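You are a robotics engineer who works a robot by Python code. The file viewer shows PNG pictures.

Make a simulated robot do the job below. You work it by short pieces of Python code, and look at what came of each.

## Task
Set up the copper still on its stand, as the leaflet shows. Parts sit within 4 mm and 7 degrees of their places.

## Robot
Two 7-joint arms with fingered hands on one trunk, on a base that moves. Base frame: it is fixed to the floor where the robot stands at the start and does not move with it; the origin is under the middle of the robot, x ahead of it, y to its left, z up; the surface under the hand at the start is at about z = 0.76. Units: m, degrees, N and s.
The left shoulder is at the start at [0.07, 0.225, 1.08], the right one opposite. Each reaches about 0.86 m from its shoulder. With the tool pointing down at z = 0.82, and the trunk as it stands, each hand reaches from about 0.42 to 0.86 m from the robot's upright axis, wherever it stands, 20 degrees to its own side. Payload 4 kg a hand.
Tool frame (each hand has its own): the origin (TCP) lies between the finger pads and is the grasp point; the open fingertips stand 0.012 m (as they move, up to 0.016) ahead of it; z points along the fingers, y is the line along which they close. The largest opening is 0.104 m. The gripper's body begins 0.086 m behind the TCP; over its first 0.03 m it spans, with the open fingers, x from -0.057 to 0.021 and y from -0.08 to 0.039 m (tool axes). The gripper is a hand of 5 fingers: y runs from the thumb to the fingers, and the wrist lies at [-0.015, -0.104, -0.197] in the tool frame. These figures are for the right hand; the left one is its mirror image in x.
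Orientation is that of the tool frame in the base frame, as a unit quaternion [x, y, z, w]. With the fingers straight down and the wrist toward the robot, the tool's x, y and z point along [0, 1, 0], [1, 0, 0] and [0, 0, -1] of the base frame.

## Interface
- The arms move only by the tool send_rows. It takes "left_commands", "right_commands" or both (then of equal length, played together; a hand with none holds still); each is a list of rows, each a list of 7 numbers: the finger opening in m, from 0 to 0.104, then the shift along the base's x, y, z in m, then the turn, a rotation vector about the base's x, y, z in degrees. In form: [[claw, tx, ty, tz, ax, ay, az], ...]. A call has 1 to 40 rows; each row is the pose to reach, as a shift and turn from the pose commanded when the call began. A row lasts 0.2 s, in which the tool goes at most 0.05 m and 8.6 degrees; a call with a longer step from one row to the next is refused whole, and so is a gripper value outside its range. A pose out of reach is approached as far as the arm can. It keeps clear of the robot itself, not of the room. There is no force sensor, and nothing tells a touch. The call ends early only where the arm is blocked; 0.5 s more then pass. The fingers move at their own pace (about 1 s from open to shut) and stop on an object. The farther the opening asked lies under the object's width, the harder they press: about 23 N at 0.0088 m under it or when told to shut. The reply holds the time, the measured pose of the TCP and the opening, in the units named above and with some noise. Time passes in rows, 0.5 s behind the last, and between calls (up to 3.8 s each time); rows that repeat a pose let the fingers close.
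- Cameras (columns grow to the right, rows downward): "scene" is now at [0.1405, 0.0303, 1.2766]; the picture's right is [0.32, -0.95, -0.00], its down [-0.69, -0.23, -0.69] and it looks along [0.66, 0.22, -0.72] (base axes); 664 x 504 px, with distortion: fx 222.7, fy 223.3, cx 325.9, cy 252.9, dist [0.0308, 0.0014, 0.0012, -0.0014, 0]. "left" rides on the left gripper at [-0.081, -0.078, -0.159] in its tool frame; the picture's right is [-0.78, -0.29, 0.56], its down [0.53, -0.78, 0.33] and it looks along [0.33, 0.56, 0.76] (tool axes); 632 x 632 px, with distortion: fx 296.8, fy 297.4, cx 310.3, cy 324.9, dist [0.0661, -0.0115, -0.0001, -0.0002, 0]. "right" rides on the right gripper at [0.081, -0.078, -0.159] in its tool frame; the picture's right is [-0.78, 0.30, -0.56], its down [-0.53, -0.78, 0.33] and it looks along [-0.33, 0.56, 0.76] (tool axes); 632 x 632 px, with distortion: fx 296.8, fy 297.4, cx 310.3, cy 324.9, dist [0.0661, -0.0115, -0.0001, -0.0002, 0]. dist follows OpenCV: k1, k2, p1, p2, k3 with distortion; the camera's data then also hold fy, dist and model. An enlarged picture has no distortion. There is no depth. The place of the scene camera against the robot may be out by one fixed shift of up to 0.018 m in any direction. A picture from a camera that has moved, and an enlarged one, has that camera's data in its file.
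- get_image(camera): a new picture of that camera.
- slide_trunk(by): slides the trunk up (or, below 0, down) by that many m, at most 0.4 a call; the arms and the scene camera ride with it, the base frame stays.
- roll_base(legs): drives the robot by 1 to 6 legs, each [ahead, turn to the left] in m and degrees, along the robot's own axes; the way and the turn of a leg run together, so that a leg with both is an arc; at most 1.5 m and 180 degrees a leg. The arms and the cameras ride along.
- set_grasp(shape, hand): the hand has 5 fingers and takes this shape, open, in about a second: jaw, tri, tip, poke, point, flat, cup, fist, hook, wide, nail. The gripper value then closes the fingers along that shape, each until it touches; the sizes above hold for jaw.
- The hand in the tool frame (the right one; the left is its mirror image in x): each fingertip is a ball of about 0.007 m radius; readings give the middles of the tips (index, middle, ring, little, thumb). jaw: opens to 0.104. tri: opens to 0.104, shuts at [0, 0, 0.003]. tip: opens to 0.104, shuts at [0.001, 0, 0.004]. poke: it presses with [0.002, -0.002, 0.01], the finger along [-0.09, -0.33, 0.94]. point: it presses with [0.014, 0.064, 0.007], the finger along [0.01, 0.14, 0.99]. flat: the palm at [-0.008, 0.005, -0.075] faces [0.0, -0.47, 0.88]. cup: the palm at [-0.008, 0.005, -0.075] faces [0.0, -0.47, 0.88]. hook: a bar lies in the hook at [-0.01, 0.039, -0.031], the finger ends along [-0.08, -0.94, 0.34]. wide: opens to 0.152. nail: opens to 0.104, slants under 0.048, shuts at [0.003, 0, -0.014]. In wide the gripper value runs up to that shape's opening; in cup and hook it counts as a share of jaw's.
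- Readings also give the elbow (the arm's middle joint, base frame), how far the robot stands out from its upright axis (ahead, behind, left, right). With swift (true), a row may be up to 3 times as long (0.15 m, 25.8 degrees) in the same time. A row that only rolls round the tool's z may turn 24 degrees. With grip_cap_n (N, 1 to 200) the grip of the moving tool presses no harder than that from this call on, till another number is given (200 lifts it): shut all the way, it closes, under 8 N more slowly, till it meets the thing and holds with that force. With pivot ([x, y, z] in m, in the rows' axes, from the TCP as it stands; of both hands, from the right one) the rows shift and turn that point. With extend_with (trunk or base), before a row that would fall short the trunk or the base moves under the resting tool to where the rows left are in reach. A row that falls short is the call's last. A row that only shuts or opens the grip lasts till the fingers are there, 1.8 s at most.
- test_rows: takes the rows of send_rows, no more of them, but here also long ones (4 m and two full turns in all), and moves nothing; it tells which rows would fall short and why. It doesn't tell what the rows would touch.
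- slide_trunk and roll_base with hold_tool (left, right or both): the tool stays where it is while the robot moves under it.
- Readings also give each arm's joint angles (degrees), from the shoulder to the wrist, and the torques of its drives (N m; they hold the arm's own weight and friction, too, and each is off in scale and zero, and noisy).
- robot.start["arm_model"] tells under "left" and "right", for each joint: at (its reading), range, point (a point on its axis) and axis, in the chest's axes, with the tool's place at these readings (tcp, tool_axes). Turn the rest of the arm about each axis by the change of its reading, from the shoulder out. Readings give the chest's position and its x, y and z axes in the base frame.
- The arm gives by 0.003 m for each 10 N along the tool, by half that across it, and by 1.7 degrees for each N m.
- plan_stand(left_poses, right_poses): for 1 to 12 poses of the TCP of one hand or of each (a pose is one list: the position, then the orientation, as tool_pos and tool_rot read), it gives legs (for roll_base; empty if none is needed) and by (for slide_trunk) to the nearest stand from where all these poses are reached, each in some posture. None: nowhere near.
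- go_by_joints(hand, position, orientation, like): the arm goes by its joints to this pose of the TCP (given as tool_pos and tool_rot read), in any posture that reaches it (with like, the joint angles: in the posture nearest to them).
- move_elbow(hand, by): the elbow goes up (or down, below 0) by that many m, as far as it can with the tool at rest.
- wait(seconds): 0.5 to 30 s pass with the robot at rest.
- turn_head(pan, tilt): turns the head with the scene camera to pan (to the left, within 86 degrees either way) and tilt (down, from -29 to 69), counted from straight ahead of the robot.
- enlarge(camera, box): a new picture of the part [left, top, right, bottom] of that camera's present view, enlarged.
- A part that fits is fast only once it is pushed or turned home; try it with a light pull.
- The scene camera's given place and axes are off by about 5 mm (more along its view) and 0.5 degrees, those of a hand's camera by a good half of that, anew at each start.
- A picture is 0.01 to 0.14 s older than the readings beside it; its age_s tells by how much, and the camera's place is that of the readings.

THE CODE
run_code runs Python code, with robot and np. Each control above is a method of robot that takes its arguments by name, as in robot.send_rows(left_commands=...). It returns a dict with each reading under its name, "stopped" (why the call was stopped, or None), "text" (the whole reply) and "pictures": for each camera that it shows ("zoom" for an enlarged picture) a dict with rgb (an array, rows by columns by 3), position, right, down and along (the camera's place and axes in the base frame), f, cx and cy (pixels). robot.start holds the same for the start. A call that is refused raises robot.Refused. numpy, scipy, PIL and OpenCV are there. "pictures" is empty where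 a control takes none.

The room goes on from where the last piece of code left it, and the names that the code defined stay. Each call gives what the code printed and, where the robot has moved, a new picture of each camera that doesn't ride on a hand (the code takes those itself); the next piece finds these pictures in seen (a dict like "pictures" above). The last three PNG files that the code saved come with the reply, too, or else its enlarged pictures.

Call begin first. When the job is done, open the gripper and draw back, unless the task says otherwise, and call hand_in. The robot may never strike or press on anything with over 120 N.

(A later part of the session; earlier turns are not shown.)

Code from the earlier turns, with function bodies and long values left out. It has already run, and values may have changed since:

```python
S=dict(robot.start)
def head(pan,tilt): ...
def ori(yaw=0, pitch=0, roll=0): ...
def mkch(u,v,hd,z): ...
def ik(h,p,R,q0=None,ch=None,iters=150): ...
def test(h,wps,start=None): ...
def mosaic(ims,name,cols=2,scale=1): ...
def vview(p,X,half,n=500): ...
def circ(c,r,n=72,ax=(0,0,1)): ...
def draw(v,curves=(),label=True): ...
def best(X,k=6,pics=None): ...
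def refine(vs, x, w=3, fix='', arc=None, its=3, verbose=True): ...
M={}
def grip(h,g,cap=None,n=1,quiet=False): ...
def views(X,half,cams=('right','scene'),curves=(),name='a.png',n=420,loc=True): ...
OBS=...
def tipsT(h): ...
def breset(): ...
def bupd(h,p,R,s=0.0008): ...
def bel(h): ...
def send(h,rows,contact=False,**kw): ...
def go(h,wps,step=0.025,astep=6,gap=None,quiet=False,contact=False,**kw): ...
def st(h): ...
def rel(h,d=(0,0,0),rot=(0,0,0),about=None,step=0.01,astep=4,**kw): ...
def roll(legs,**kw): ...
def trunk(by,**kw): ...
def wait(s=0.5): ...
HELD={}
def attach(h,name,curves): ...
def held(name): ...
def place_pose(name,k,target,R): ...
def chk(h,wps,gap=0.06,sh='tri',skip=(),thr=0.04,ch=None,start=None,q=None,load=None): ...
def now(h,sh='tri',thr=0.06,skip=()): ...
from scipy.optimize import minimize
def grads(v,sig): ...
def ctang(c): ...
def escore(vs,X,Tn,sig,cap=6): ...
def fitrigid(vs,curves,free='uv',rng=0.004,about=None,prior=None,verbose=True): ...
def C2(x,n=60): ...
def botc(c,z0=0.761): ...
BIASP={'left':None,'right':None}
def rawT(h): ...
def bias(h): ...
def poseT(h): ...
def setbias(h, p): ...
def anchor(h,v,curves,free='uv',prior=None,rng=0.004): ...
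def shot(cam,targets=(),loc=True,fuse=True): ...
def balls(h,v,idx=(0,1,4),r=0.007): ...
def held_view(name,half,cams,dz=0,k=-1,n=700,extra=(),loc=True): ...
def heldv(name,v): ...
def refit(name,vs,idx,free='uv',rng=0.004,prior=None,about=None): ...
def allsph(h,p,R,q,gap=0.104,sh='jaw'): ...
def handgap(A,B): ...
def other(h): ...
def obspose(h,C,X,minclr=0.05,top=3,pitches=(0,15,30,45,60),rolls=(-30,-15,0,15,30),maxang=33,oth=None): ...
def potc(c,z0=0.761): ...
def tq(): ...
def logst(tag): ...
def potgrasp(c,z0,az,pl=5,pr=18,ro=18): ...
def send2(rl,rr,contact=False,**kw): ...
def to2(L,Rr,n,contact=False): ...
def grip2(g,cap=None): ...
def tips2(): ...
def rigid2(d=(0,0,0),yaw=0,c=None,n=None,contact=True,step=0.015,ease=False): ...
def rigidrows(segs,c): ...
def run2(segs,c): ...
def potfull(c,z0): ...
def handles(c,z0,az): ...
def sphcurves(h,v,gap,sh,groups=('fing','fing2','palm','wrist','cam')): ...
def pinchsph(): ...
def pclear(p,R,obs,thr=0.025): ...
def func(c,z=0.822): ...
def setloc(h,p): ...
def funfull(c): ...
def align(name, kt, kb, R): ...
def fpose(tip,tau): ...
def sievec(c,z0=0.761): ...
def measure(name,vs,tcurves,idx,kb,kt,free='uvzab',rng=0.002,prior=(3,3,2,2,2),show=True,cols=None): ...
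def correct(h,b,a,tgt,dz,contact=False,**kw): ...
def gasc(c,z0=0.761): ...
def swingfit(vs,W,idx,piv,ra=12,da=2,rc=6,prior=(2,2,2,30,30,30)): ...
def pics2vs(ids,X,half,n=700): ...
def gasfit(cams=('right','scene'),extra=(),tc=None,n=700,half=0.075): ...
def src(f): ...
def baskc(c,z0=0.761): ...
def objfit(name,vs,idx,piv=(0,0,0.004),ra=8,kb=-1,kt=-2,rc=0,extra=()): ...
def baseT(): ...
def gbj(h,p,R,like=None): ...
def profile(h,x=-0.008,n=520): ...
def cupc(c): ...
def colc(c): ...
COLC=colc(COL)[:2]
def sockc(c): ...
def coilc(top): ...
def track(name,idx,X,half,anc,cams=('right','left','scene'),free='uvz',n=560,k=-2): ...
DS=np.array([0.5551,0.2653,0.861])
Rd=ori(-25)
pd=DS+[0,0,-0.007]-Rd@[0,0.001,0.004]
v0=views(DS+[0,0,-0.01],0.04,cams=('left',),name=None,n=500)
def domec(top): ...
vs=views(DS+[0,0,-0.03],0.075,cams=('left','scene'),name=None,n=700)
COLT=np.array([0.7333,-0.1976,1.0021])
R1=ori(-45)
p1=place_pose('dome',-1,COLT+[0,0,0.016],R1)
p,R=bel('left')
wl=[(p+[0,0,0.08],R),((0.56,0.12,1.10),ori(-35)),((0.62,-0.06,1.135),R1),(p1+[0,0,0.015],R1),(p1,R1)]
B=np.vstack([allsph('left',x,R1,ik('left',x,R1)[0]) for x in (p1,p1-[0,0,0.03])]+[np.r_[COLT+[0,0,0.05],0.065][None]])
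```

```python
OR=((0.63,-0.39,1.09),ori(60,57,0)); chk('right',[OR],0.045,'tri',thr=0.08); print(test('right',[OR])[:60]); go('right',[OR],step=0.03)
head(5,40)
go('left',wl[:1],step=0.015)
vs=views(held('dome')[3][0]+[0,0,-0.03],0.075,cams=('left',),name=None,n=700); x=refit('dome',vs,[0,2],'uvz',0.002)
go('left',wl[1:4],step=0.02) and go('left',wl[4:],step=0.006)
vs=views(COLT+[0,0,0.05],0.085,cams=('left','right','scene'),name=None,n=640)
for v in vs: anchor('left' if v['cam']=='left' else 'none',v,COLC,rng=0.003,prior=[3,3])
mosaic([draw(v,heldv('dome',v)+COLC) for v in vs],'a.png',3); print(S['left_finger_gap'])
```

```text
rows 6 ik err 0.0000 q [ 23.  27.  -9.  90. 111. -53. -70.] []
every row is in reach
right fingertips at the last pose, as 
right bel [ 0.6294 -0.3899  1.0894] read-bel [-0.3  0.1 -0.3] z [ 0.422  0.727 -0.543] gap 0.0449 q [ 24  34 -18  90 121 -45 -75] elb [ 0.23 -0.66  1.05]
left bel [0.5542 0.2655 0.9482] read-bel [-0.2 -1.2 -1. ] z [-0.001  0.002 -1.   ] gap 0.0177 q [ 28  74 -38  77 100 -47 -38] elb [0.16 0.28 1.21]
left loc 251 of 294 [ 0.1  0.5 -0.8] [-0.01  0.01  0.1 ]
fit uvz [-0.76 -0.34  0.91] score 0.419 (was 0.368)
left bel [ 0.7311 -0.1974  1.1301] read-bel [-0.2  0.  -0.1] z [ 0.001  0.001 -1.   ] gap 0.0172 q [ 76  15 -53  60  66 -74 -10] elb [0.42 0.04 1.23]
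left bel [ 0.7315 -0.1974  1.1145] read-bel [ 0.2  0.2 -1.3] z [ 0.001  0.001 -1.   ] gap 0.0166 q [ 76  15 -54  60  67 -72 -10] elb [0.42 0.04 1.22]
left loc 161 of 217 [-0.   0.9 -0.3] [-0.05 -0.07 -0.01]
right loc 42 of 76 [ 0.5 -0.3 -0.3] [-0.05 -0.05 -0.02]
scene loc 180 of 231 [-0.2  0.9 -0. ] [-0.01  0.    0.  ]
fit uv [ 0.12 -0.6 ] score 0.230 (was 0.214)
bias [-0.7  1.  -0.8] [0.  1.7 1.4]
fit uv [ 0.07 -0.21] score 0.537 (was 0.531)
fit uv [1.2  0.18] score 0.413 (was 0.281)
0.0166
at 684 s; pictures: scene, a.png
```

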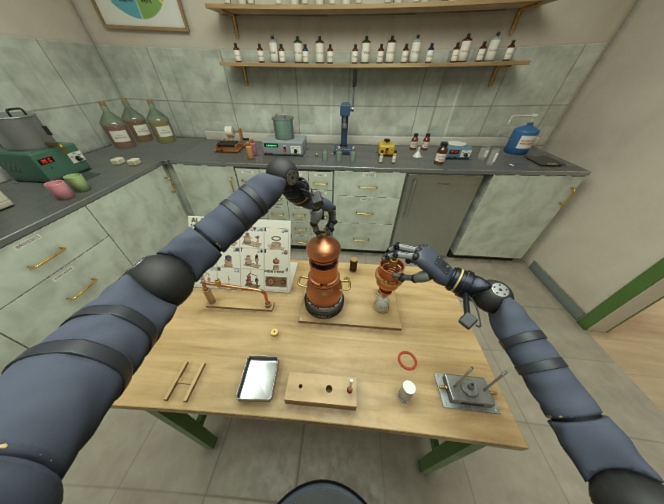

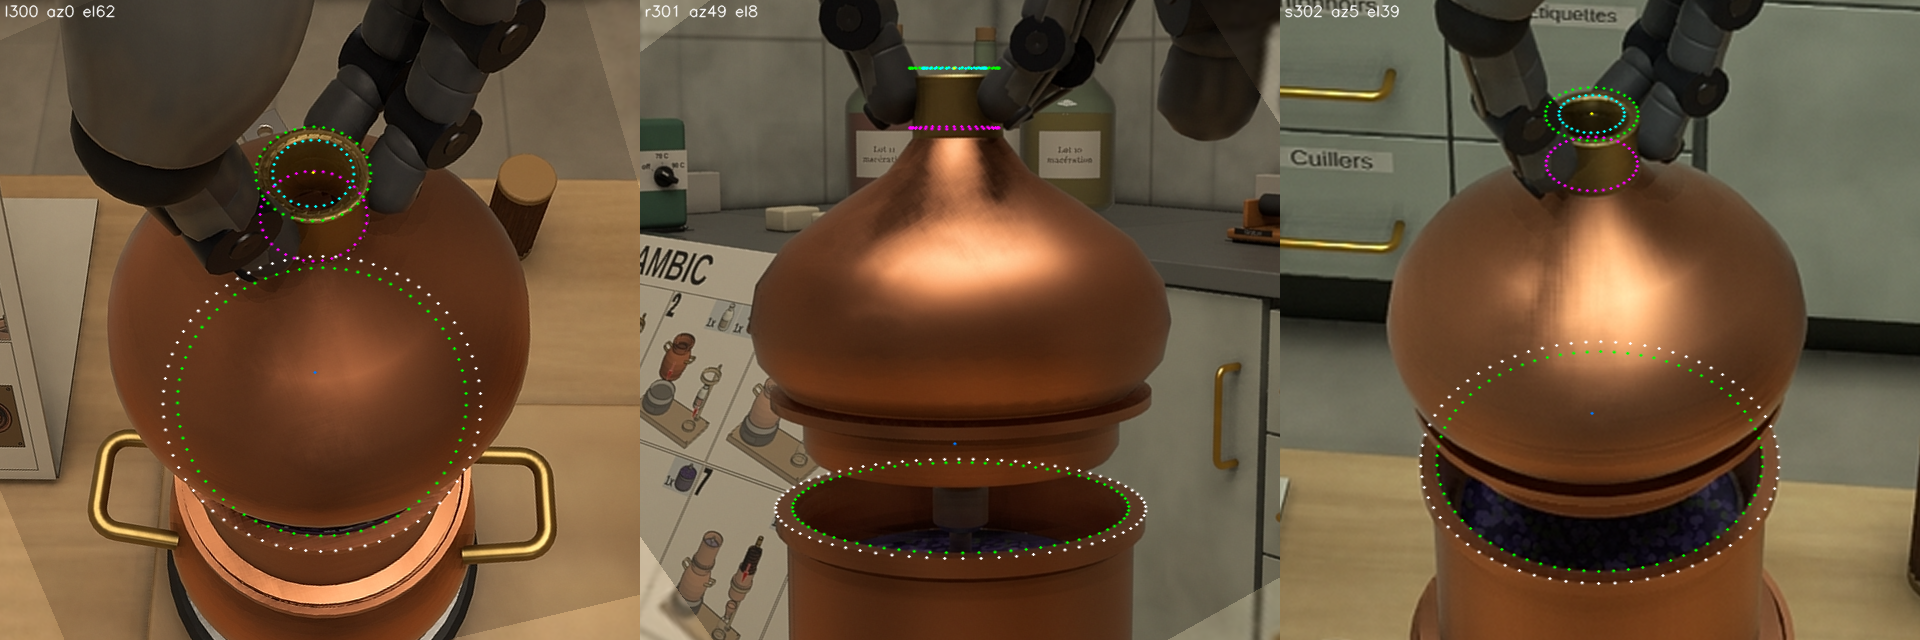

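```python
b=COLT+[0,0,0.014]
rel('left',(0,-0.0008,-0.004),rot=(0.7,0,0),about=b,step=0.005,contact=True); rel('left',(0,0,-0.018),step=0.005,contact=True)
vs=views(COLT+[0,0,0.04],0.07,cams=('left','right','scene'),name=None,n=640)
for v in vs[1:]: anchor('none',v,COLC[:1],rng=0.002,prior=[2,2])
mosaic([draw(v,heldv('dome',v)+COLC[:1]) for v in vs],'a.png',3); print(S['left_finger_gap'],S['left_joint torques'])
```

```text
left bel [ 0.7317 -0.1975  1.1105] read-bel [0.  0.4 0.6] z [ 0.002  0.013 -1.   ] gap 0.0166 q [ 75  15 -55  60  66 -72 -10] elb [0.42 0.04 1.22]
left bel [ 0.7317 -0.1975  1.0925] read-bel [-0.3  0.2 -0.2] z [ 0.002  0.013 -1.   ] gap 0.0166 q [ 74  15 -55  60  66 -71 -10] elb [0.41 0.05 1.21]
left loc 188 of 245 [-0.3 -0.6 -0. ] [-0.12 -0.03  0.01]
right loc 37 of 66 [ 0.2 -0.1 -0.5] [-0.04 -0.04 -0.02]
scene loc 164 of 206 [-0.4  0.7 -0.3] [ 0.  0. -0.]
fit uv [-0.33 -0.76] score 0.424 (was 0.384)
fit uv [1.13 0.02] score 0.419 (was 0.247)
0.0166 [22.29, 0.52, 6.58, 3.81, 0.08, 1.05, 0.04]
at 686 s; pictures: scene, a.png
```

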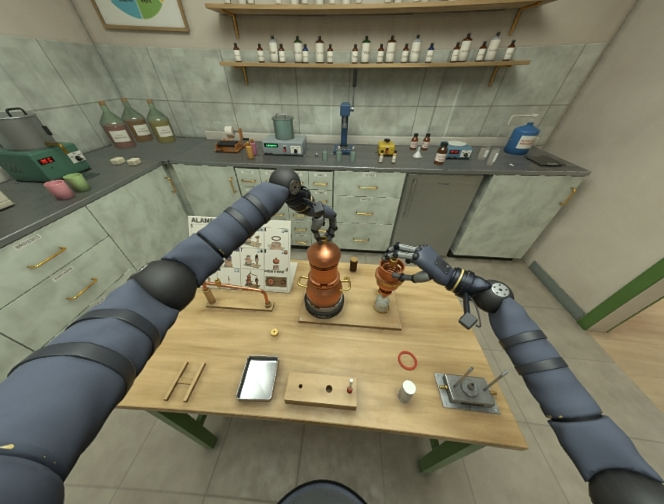

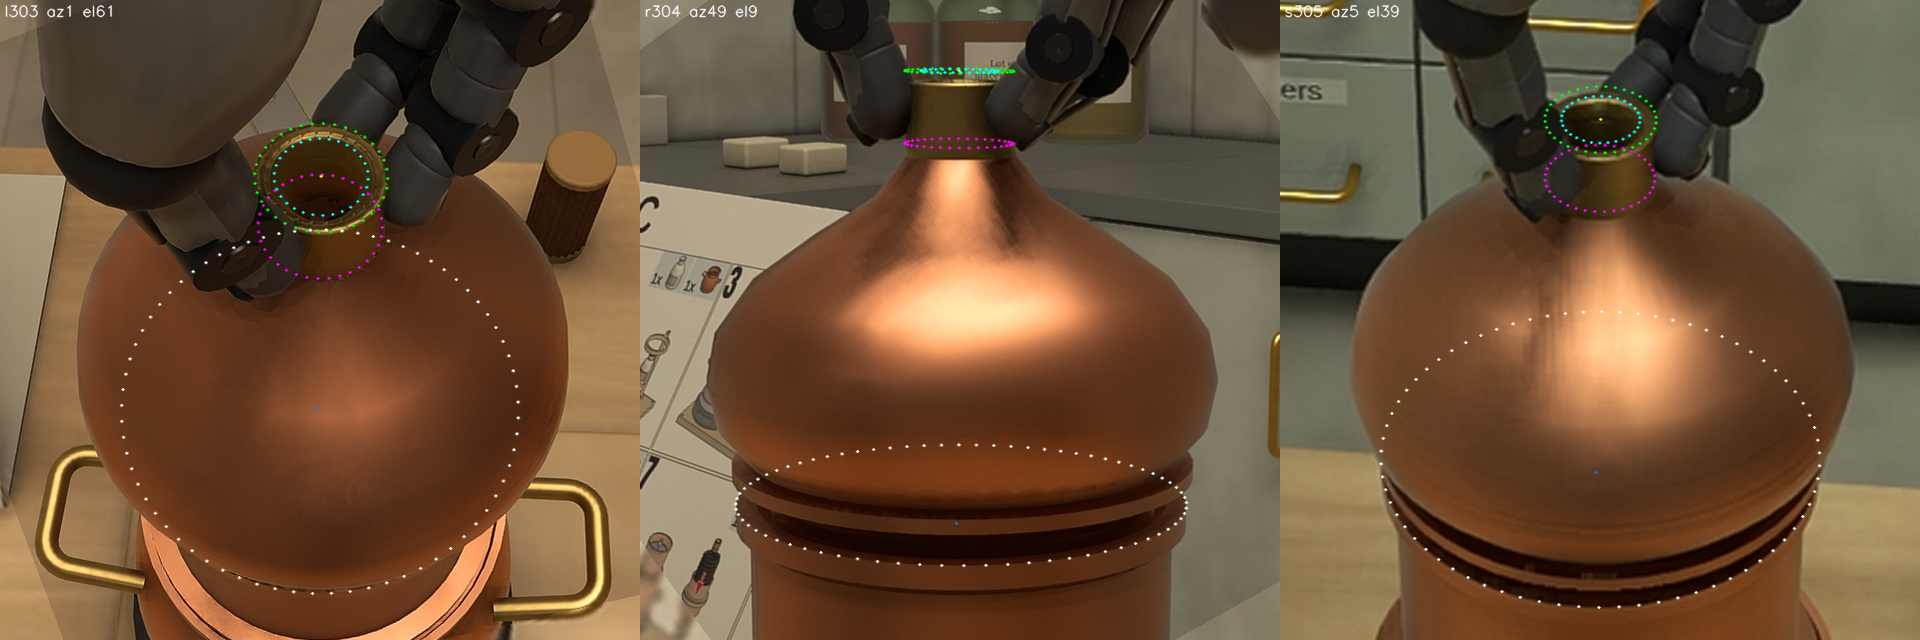

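```python
rel('left',(0,-0.0003,-0.0068),step=0.002,contact=True); print(S['left_joint torques'])
v0=views(COLT+[0,0,0.04],0.07,cams=('right',),name=None,n=640)
grip('left',0.026); grip('left',0.045)
rel('left',(0,0,0.02),step=0.005); rel('left',(-0.004,0.004,0.025),step=0.012)
vs=views(COLT+[0,0,0.04],0.07,cams=('left','right','scene'),name=None,n=640)
for v in vs[1:]: anchor('none',v,COLC[:1],rng=0.002,prior=[2,2])
c1=np.array([0.7333,-0.1985,1.088]); x,F=fitrigid(vs,[domec(c1)[i] for i in (0,2)],'uvz',0.002); DW=[F(c) for c in domec(c1)]; print(DW[-2])
mosaic([draw(v0[0])]+[draw(v,DW[:3]+COLC[:1]) for v in vs],'a.png',2)
```

```text
left bel [ 0.7316 -0.1978  1.0857] read-bel [-1.1 -0.5  1.5] z [ 0.     0.011 -1.   ] gap 0.0166 q [ 73  15 -55  60  65 -70 -10] elb [0.41 0.04 1.21]
[22.22, 0.54, 6.56, 3.86, 0.1, 1.01, 0.12]
right loc 39 of 71 [ 0.1 -0.2 -0.1] [-0.05 -0.04 -0.02]
gap 0.0254 [[-0.0094, 0.019, 0.0036], [0.0088, 0.0206, 0.0039], [0.0246, -0.0073, -0.0596], [0.0361, -0.0087, -0.0648], [0.0009, -0.0198, 0.0033]]
gap 0.044 [[-0.0091, 0.0303, 0.0033], [0.0096, 0.0293, 0.0038], [0.0248, -0.0077, -0.055], [0.0374, -0.0084, -0.062], [0.0003, -0.031, 0.0031]]
left bel [ 0.7315 -0.1977  1.1059] read-bel [-1.   0.4  0.9] z [ 0.    0.01 -1.  ] gap 0.044 q [ 75  15 -54  60  66 -72 -10] elb [0.42 0.04 1.22]
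left bel [ 0.7274 -0.1937  1.131 ] read-bel [-0.1  0.1  0.6] z [ 0.001  0.01  -1.   ] gap 0.044 q [ 77  15 -53  61  66 -75  -9] elb [0.42 0.04 1.23]
left loc 174 of 229 [-0.5  0.   0.5] [-0.11 -0.02 -0.05]
right loc 50 of 86 [-0.3 -0.5 -0.1] [-0.04 -0.06 -0.01]
scene loc 186 of 239 [-0.4  1.1 -0.1] [-0.01  0.01  0.  ]
fit uv [-2.43 -1.7 ] score 0.136 (was 0.058)
fit uv [2.33 0.44] score 0.380 (was 0.137)
fit uvz [-0.19  0.5  -0.73] score 0.437 (was 0.291)
[[ 0.7331 -0.198   1.0873]]
at 691 s; pictures: scene, a.png
```

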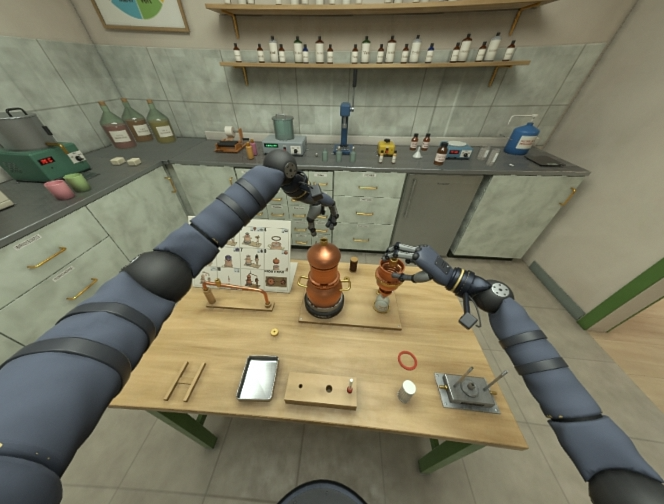

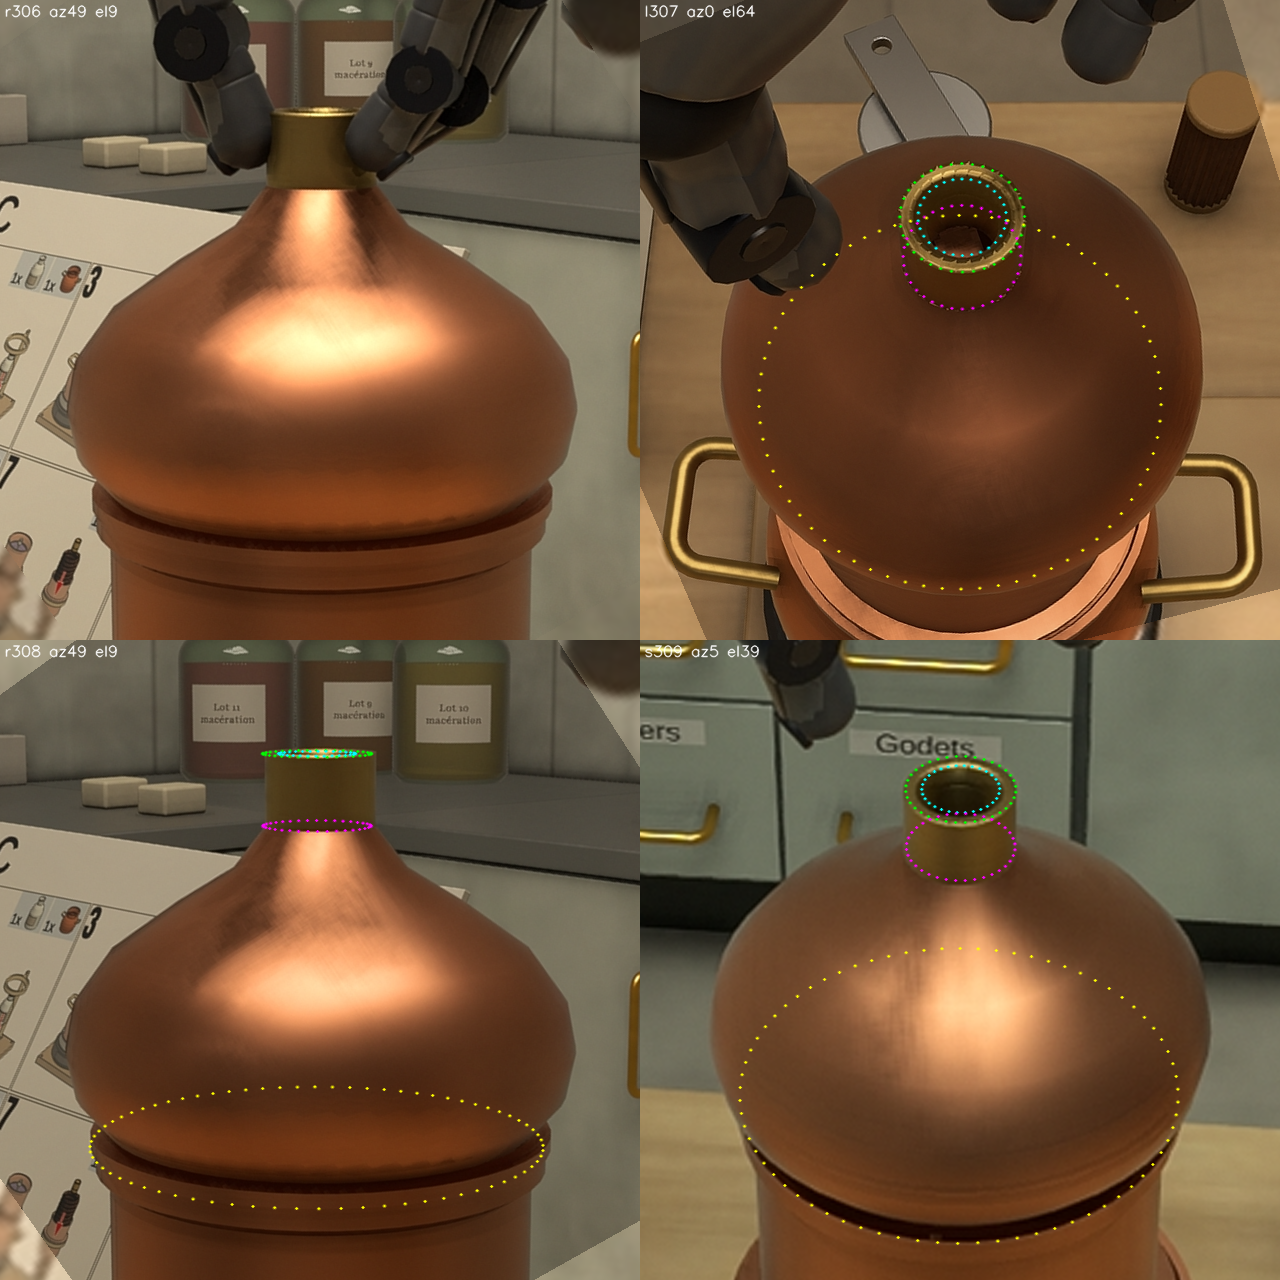

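```python
DSK=np.array([0.7333,-0.198,1.0873]); OBS['dome']=(0.7333,-0.198,0.056,1.0,1.06); OBS['domes']=(0.7333,-0.198,0.02,1.0,1.088)
X=np.array([0.704,0.133,0.84]); L=best(X,4)
vv=[vview(p,X,0.14,900) for p in L]
def pipec(zl=0.895,zr=0.84):
    return [np.linspace([0.704,0.22,zl],[0.7035,0.04,zr],30),np.linspace([0.704,0.2447,0.83],[0.704,0.2447,0.89],12),np.linspace([0.7035,0.0206,0.77],[0.7035,0.0206,0.83],12),np.array([M['sock']])]
mosaic([draw(v,pipec()) for v in vv],'a.png',2)
```

```text
at 691 s; pictures: a.png
```

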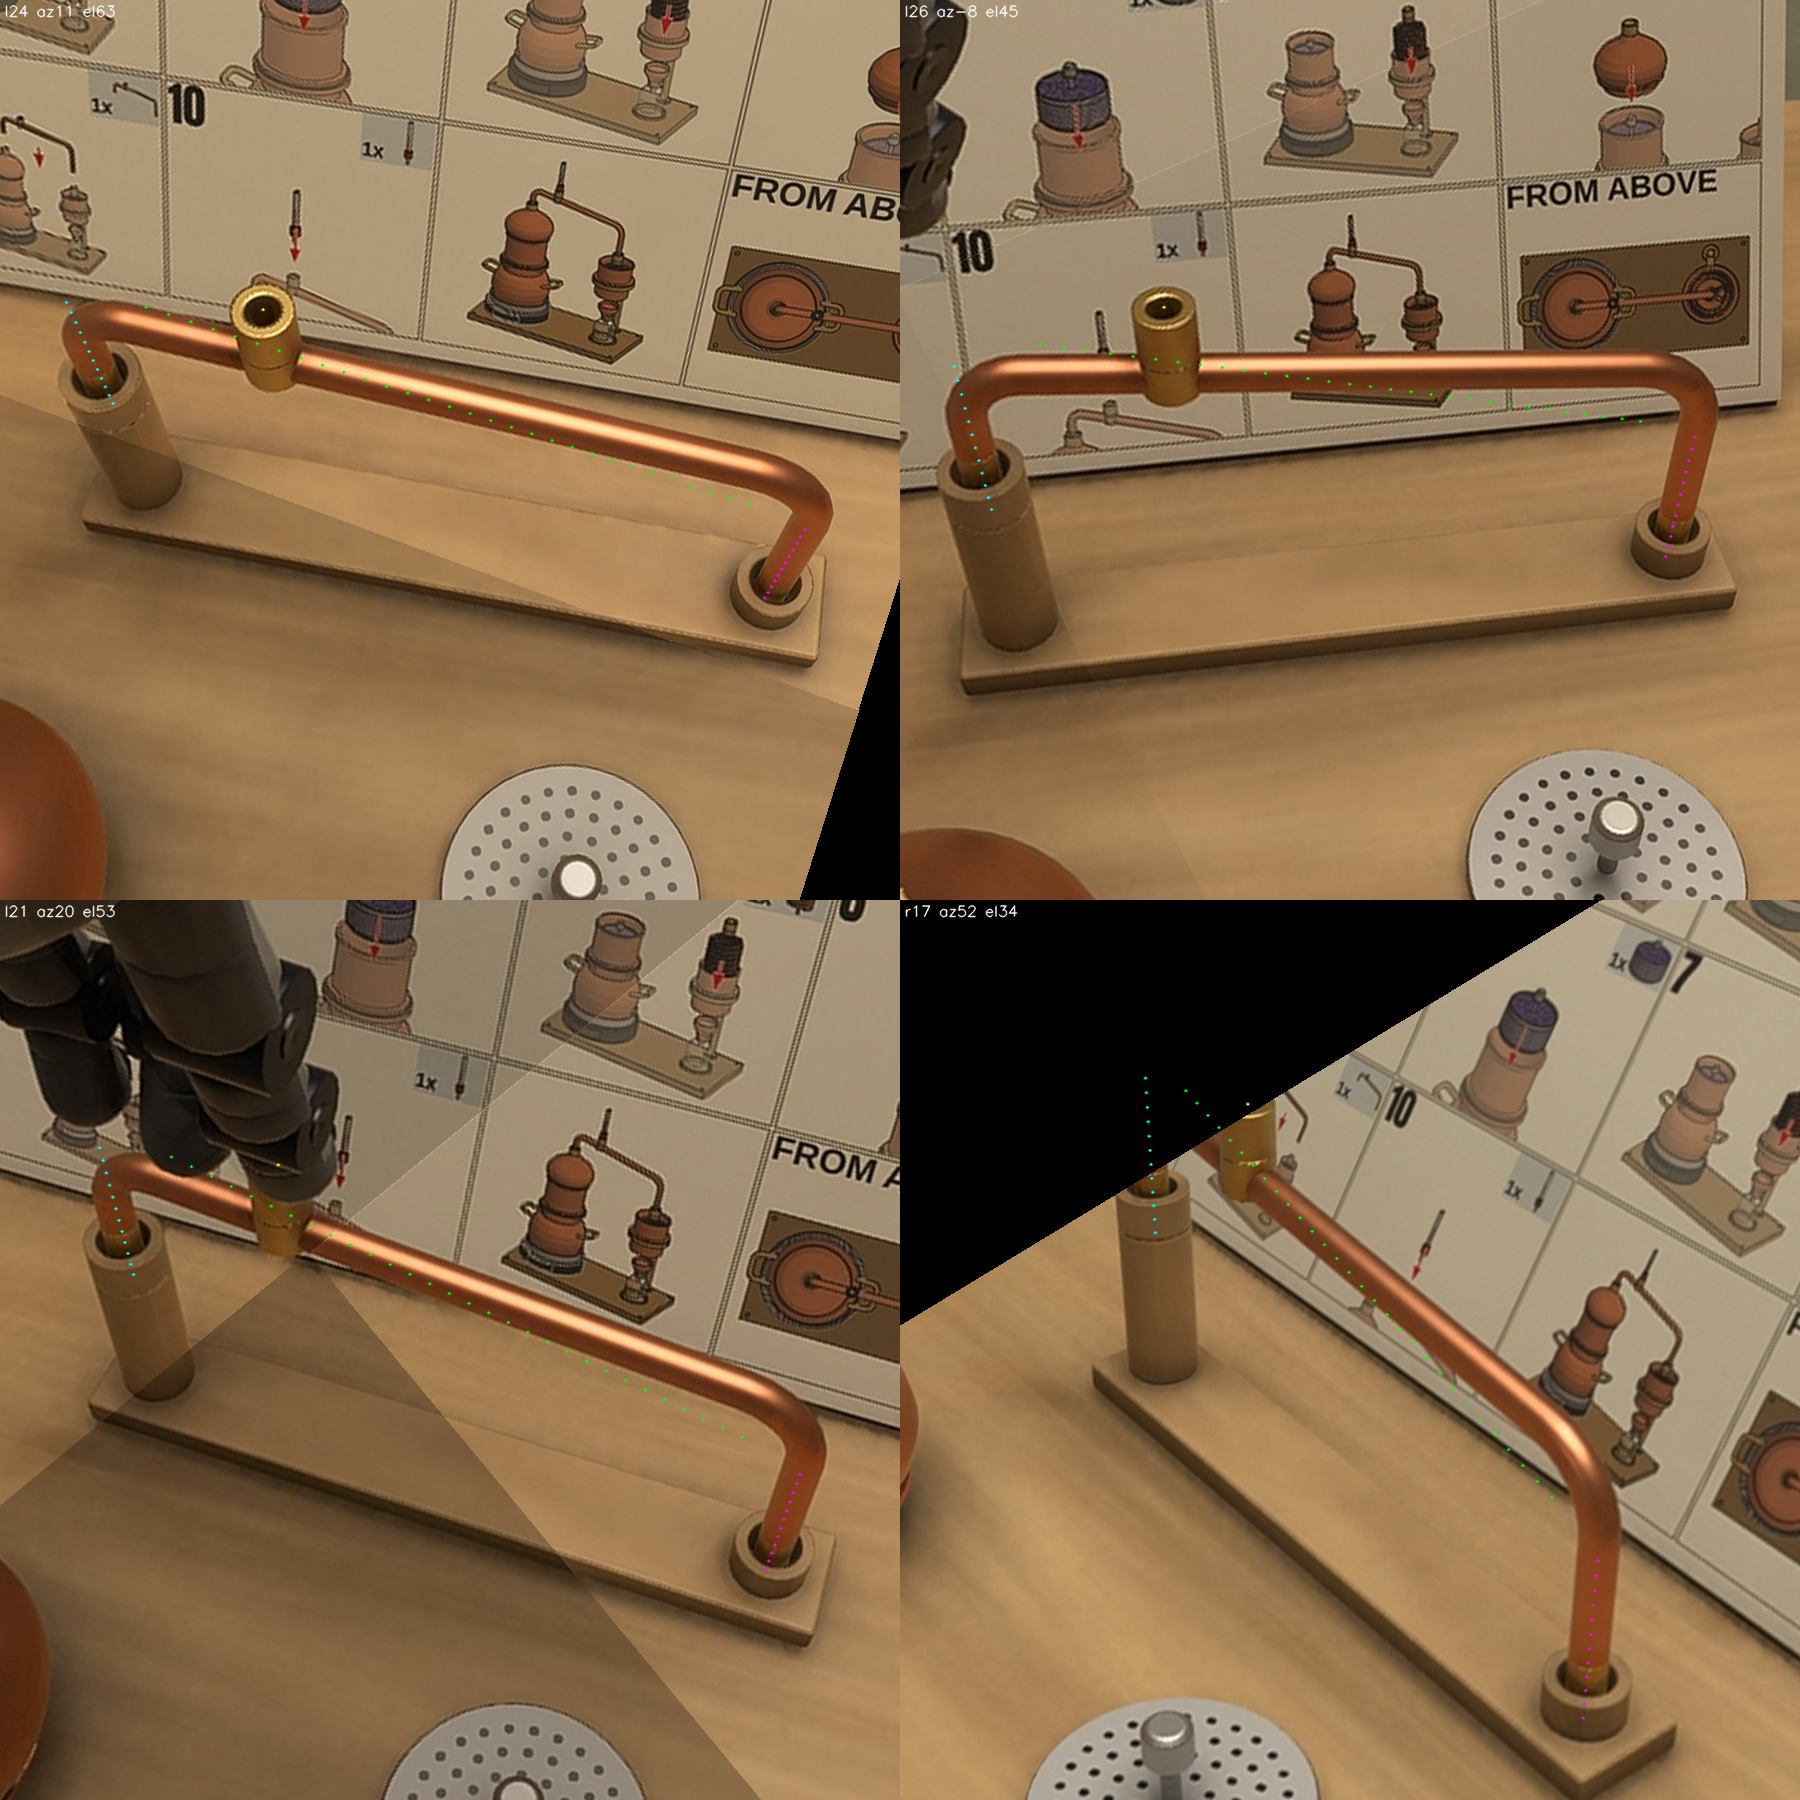

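```python
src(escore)
def pipeline(zl,zr,rb,vl=0.2447,vr=0.0206,u=0.7037,tl=0.8455,tr=0.7835):
    # centre line with fillets; returns list of (points) parts
    A,B_,C_,D=[np.array(x) for x in ([u,vl,tl],[u,vl,zl],[u,vr,zr],[u,vr,tr])]
    def fil(P0,P1,P2):
        a=(P0-P1)/np.linalg.norm(P0-P1); b=(P2-P1)/np.linalg.norm(P2-P1); t=np.linspace(0,1,10)[:,None]
        return (1-t)**2*(P1+a*rb)+2*t*(1-t)*P1+t**2*(P1+b*rb)
    f1=fil(A,B_,C_); f2=fil(B_,C_,D)
    return [np.linspace(A,f1[0],8),f1,np.linspace(f1[-1],f2[0],50),f2,np.linspace(f2[-1],D,20)]
def sil(v,cl,r):
    T=np.gradient(cl,axis=0); T/=np.linalg.norm(T,axis=1)[:,None]; d=cl-v['C']; n=np.cross(T,d); n/=np.linalg.norm(n,axis=1)[:,None]
    return np.vstack([cl+r*n,cl-r*n]),np.vstack([T,T])
def tscore(vs,parts,r,sig):
    s=0
    for v in vs:
        XT=[sil(v,c,r) for c in parts]; s+=escore([v],np.vstack([x for x,t in XT]),np.vstack([t for x,t in XT]),sig)
    return s/len(vs)
def f(y,sig): return -tscore(vv,pipeline(y[0],y[1],y[2],y[3],y[4],y[5]),y[6],sig)
y=np.array([0.885,0.858,0.016,0.2447,0.0206,0.7037,0.006])
g=[(f(np.r_[a,b,y[2:]],2.5),a,b) for a in np.arange(0.876,0.896,0.002) for b in np.arange(0.848,0.868,0.002)]; y[:2]=min(g)[1:]
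for sig in [2.5,1.2]:
    y=minimize(f,y,args=(sig,),method='Nelder-Mead',options=dict(initial_simplex=np.vstack([y,y+0.0006*np.eye(7)]),xatol=2e-5,fatol=1e-5,maxfev=700)).x
print(y,f(y,1.2)); PY=y
x=refine([vview(p,M['sock'],0.03,400) for p in L[:2]],[*M['sock'],0.0095],w=8); x2=refine([vview(p,M['sock'],0.03,400) for p in L[:2]],[*x[:3],0.0058],w=5,fix='z')
mosaic([draw(v,[sil(v,c,y[6])[0] for c in pipeline(*y[:6])]+[C2(x,30),C2(x2,20)]) for v in vv],'a.png',2)
```

```text
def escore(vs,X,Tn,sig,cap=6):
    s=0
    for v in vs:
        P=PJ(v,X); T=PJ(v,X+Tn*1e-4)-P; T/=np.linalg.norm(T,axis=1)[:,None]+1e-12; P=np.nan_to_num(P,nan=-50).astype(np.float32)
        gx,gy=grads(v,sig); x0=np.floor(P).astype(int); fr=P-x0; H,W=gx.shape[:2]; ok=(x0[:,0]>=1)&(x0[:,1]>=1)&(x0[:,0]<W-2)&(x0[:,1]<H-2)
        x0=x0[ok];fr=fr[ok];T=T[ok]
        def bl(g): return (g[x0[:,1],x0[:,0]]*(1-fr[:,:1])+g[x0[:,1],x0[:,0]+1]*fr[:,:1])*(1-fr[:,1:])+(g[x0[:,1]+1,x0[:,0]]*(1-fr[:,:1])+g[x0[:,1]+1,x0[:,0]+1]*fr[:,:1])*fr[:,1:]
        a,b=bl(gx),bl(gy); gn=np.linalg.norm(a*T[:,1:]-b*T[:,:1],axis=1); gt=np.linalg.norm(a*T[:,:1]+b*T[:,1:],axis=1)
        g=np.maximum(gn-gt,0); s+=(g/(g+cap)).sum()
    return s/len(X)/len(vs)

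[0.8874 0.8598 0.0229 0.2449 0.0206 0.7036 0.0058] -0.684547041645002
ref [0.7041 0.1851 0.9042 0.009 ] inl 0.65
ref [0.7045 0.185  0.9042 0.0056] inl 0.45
at 691 s; pictures: a.png
```

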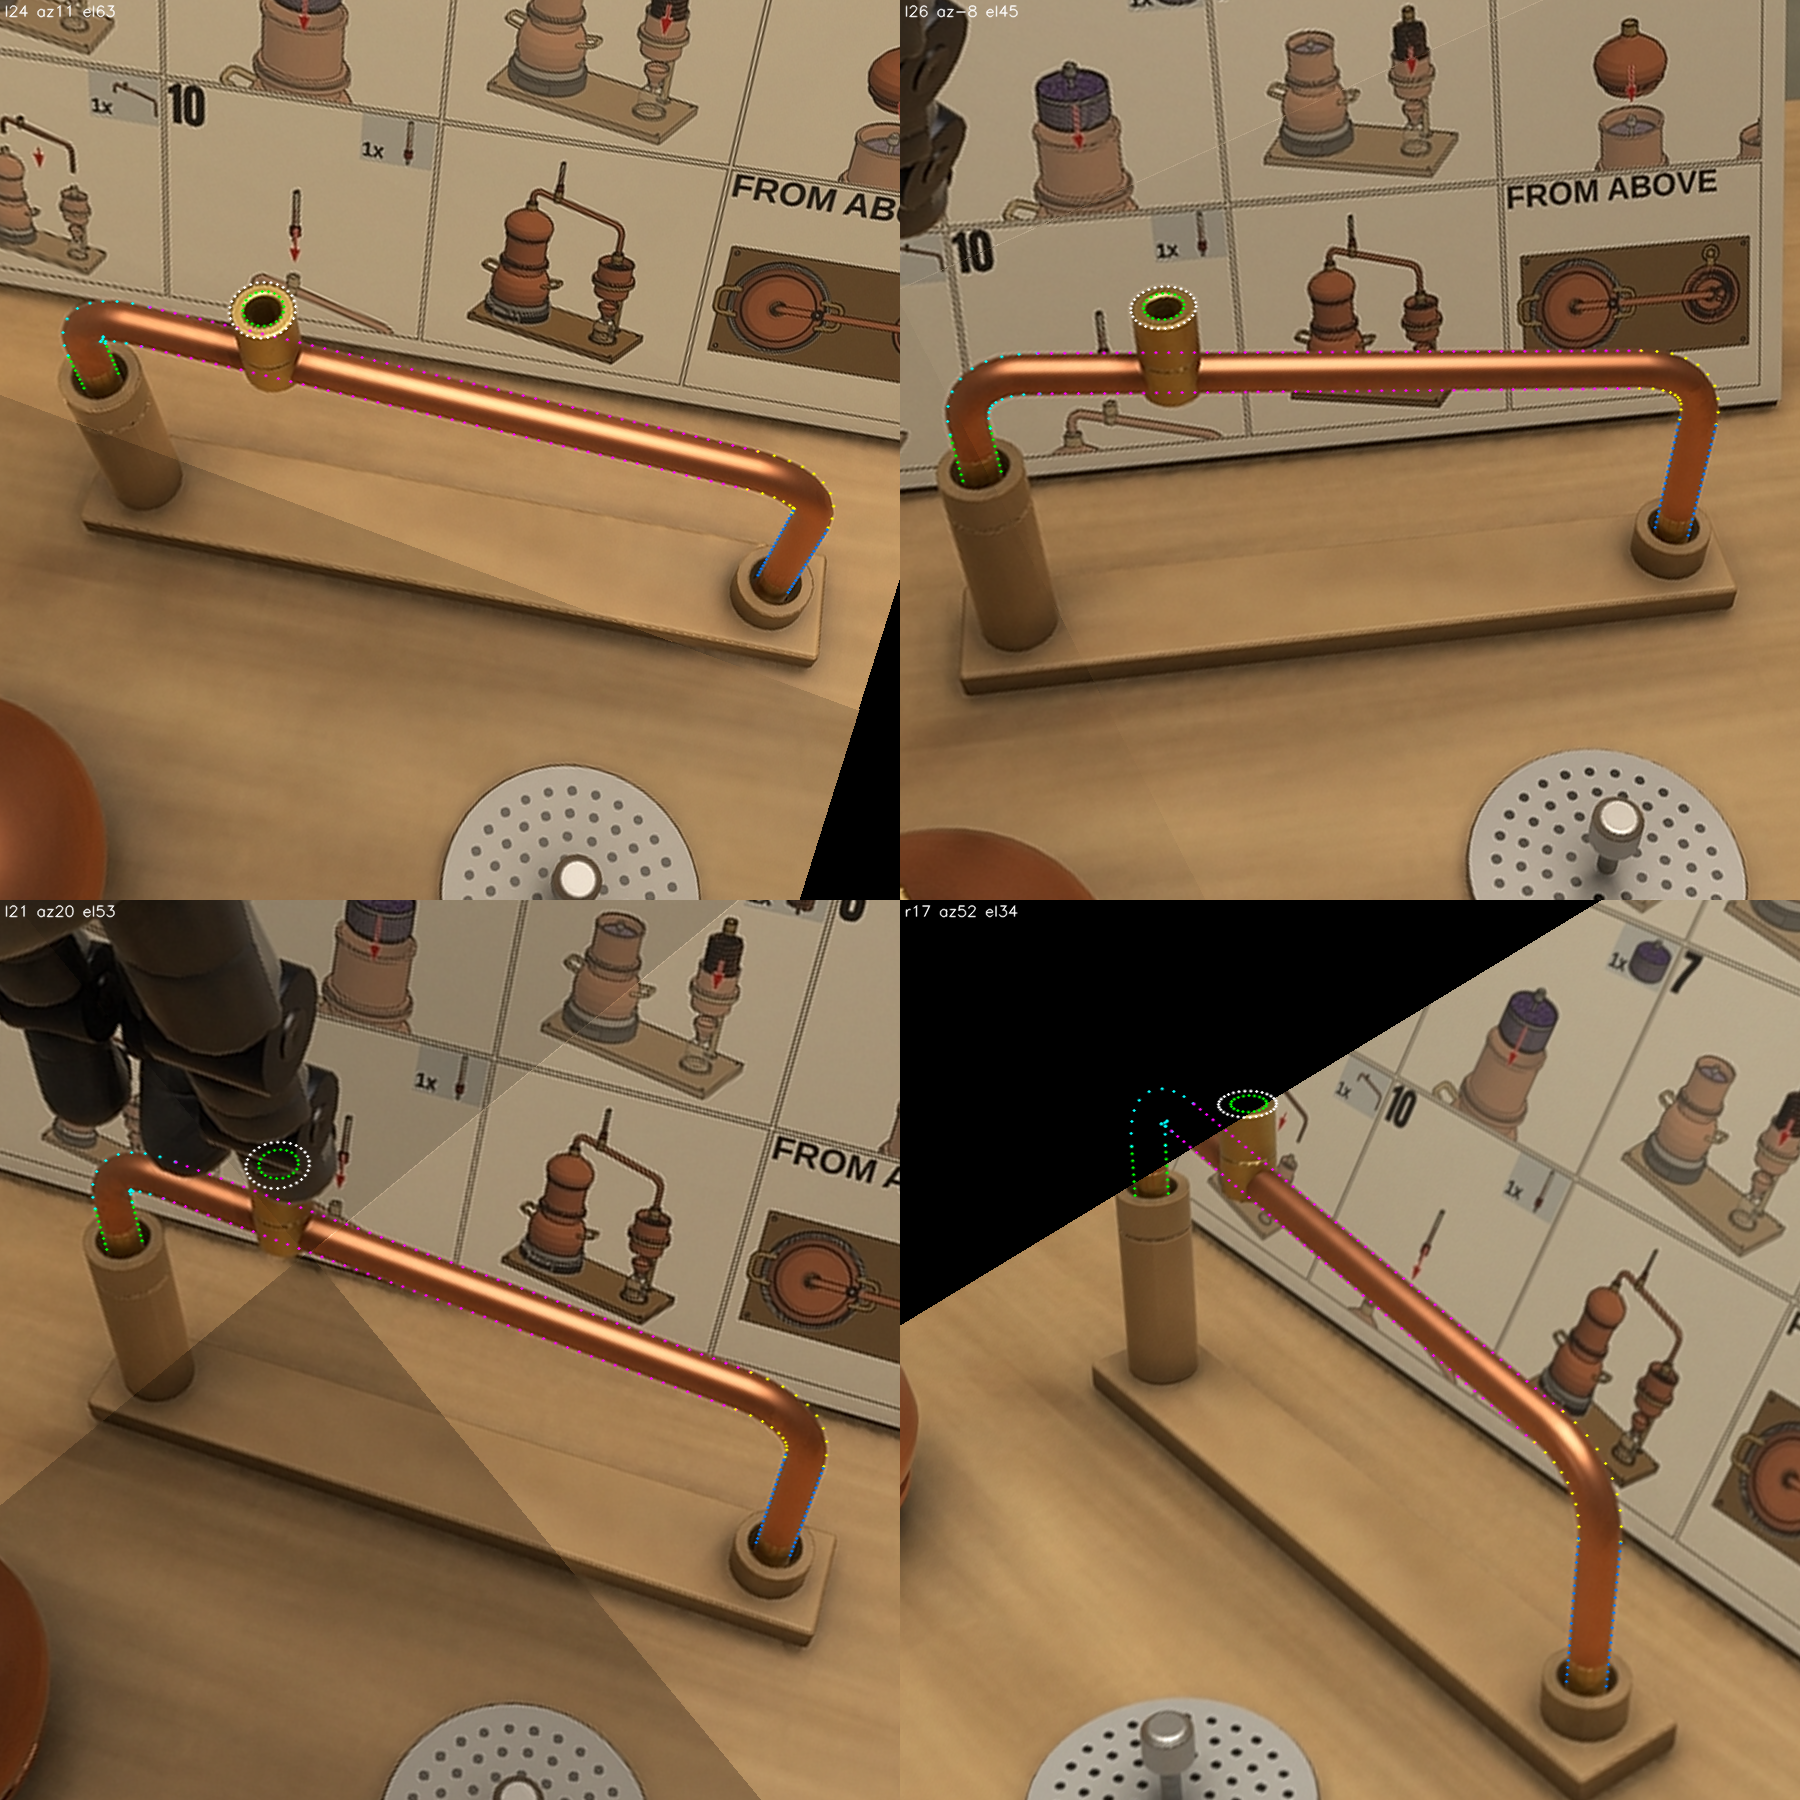

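```python
PG=np.array([0.7036,0.129,0.8731]); Rp=ori(0,0,7); print(Rp[:,0])
SH=np.array([0.7328-0.7036,-0.31065-0.13275,1.0258-0.786]); print(SH)
for (u,v,hd,z) in [(0.03,-0.247,0,1.29),(0.12,-0.247,0,1.29),(0.12,-0.247,0,1.36),(0.15,-0.247,0,1.33),(0.12,-0.247,-10,1.33)]:
    ch=mkch(u,v,hd,z); s=''
    for p in [PG,PG+SH+[0,0,0.04],PG+SH]:
        q,e,ea=ik('left',p,Rp,ch=ch,q0=[55,30,-60,80,55,-60,0]); s+=' %s e%.3f'%(q.round(0).astype(int).tolist(),e)
    print(u,v,hd,z,s)
```

```text
[0.     0.9925 0.1219]
[ 0.0292 -0.4434  0.2398]
0.03 -0.247 0 1.29  [48, 41, -53, 64, 40, -49, 21] e0.000 [94, -9, -83, 42, 55, -79, 50] e0.000 [89, -9, -82, 44, 50, -77, 52] e0.000
0.12 -0.247 0 1.29  [36, 55, -52, 89, 35, -51, 36] e0.000 [101, 1, -94, 74, 64, -84, 72] e0.000 [95, 2, -93, 75, 58, -84, 73] e0.000
0.12 -0.247 0 1.36  [31, 48, -51, 79, 30, -44, 34] e0.000 [90, 2, -92, 75, 53, -84, 74] e0.000 [84, 1, -90, 74, 46, -84, 73] e0.000
0.15 -0.247 0 1.33  [29, 55, -51, 90, 29, -47, 40] e0.000 [98, 3, -96, 82, 61, -85, 80] e0.000 [91, 3, -95, 82, 54, -85, 80] e0.000
0.12 -0.247 -10 1.33  [21, 66, -48, 90, 31, -42, 48] e0.000 [98, 16, -97, 87, 60, -86, 80] e0.000 [91, 16, -95, 87, 54, -86, 81] e0.000
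at 691 s; pictures: none, as the robot has not moved
```

```python
go('right',[((0.56,-0.52,1.12),ori(60,45,0))],step=0.03)
wl=[((0.70,-0.15,1.16),ori(-35)),((0.62,0.05,1.10),ori(-10,0,3))]
chk('left',wl,0.045,'tri',thr=0.07); go('left',wl,step=0.03)
roll([[0.05,0]]); BIASP['right']=None; BIASP['left']=None; breset()
pp=PG-Rp@[0,0,0.0035]
wl=[(pp+[0,0,0.10],Rp),(pp+[0,0,0.035],Rp),(pp,Rp)]
chk('left',wl,0.035,'tri',skip=('pipe',),thr=0.08); print(test('left',wl)[:60])
go('left',[w+(0.035,) for w in wl[:2]],step=0.025)
head(25,45)
PARTS=pipeline(*PY[:6]); PS=np.array([0.7041,0.1851,0.9042]); PSC=[circ(PS,0.009,30),circ(PS,0.0056,20)]
HOLD=[circ(M['holdL'][:3],0.0127,36),circ(M['holdR'][:3],0.0127,36)]
vs=views(PG+[0,0,-0.03],0.14,cams=('left','scene'),name=None,n=900)
mosaic([draw(v,[sil(v,c,PY[6])[0] for c in PARTS]+PSC+HOLD+balls('left',v)) for v in vs],'a.png',2)
```

```text
right bel [ 0.5589 -0.5203  1.1215] read-bel [-0.9 -0.3  1.2] z [ 0.352  0.615 -0.706] gap 0.0449 q [ 14  58  -6  99 130 -53 -66] elb [ 0.16 -0.75  1.12]
rows 10 ik err 0.0000 q [ 75.  62. -69. 103.  63. -68.  32.] [(47, 'domes', 'fing2', 0), (62, 'domes', 'fing', 1)]
left bel [0.6203 0.0481 1.1002] read-bel [ 0.2 -1.1  0.1] z [ 0.008  0.049 -0.999] gap 0.044 q [ 60  56 -48 103  58 -77  27] elb [0.28 0.24 1.2 ]
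left T [0.6713 0.0476 1.0997] z [ 0.006  0.05  -0.999] y [ 0.984 -0.178 -0.003] gap 0.044 q [59.9, 56.1, -48.2, 103.1, 57.7, -77.1, 26.6] elb [0.324 0.237 1.204]
right T [ 0.6076 -0.5216  1.1223] z [ 0.349  0.612 -0.71 ] y [0.353 0.615 0.705] gap 0.0449 q [14.2, 58.6, -6.1, 99.3, 129.3, -53.1, -65.8] elb [ 0.214 -0.755  1.124]
base T [ 0.0773 -0.2498] 0.1 chest z 1.2893 clock 697.1
rows 11 ik err 0.0000 q [ 46.  51. -60.  79.  40. -49.  33.] [(79, 'leaf1', 'fing2', 10)]
every row is in reach
left fingertips at the last pose, as n
left bel [0.7031 0.1276 0.9114] read-bel [-0.2 -0.4 -0.1] z [ 0.     0.12  -0.993] gap 0.0354 q [ 45  53 -54  84  41 -54  30] elb [0.31 0.22 1.15]
left loc 237 of 302 [-0.3  0.3  0.3] [ 0.05 -0.03 -0.02]
scene loc 209 of 266 [-1.3  0.7 -0.4] [ 0.01  0.01 -0.01]
at 701 s; pictures: scene, a.png
```

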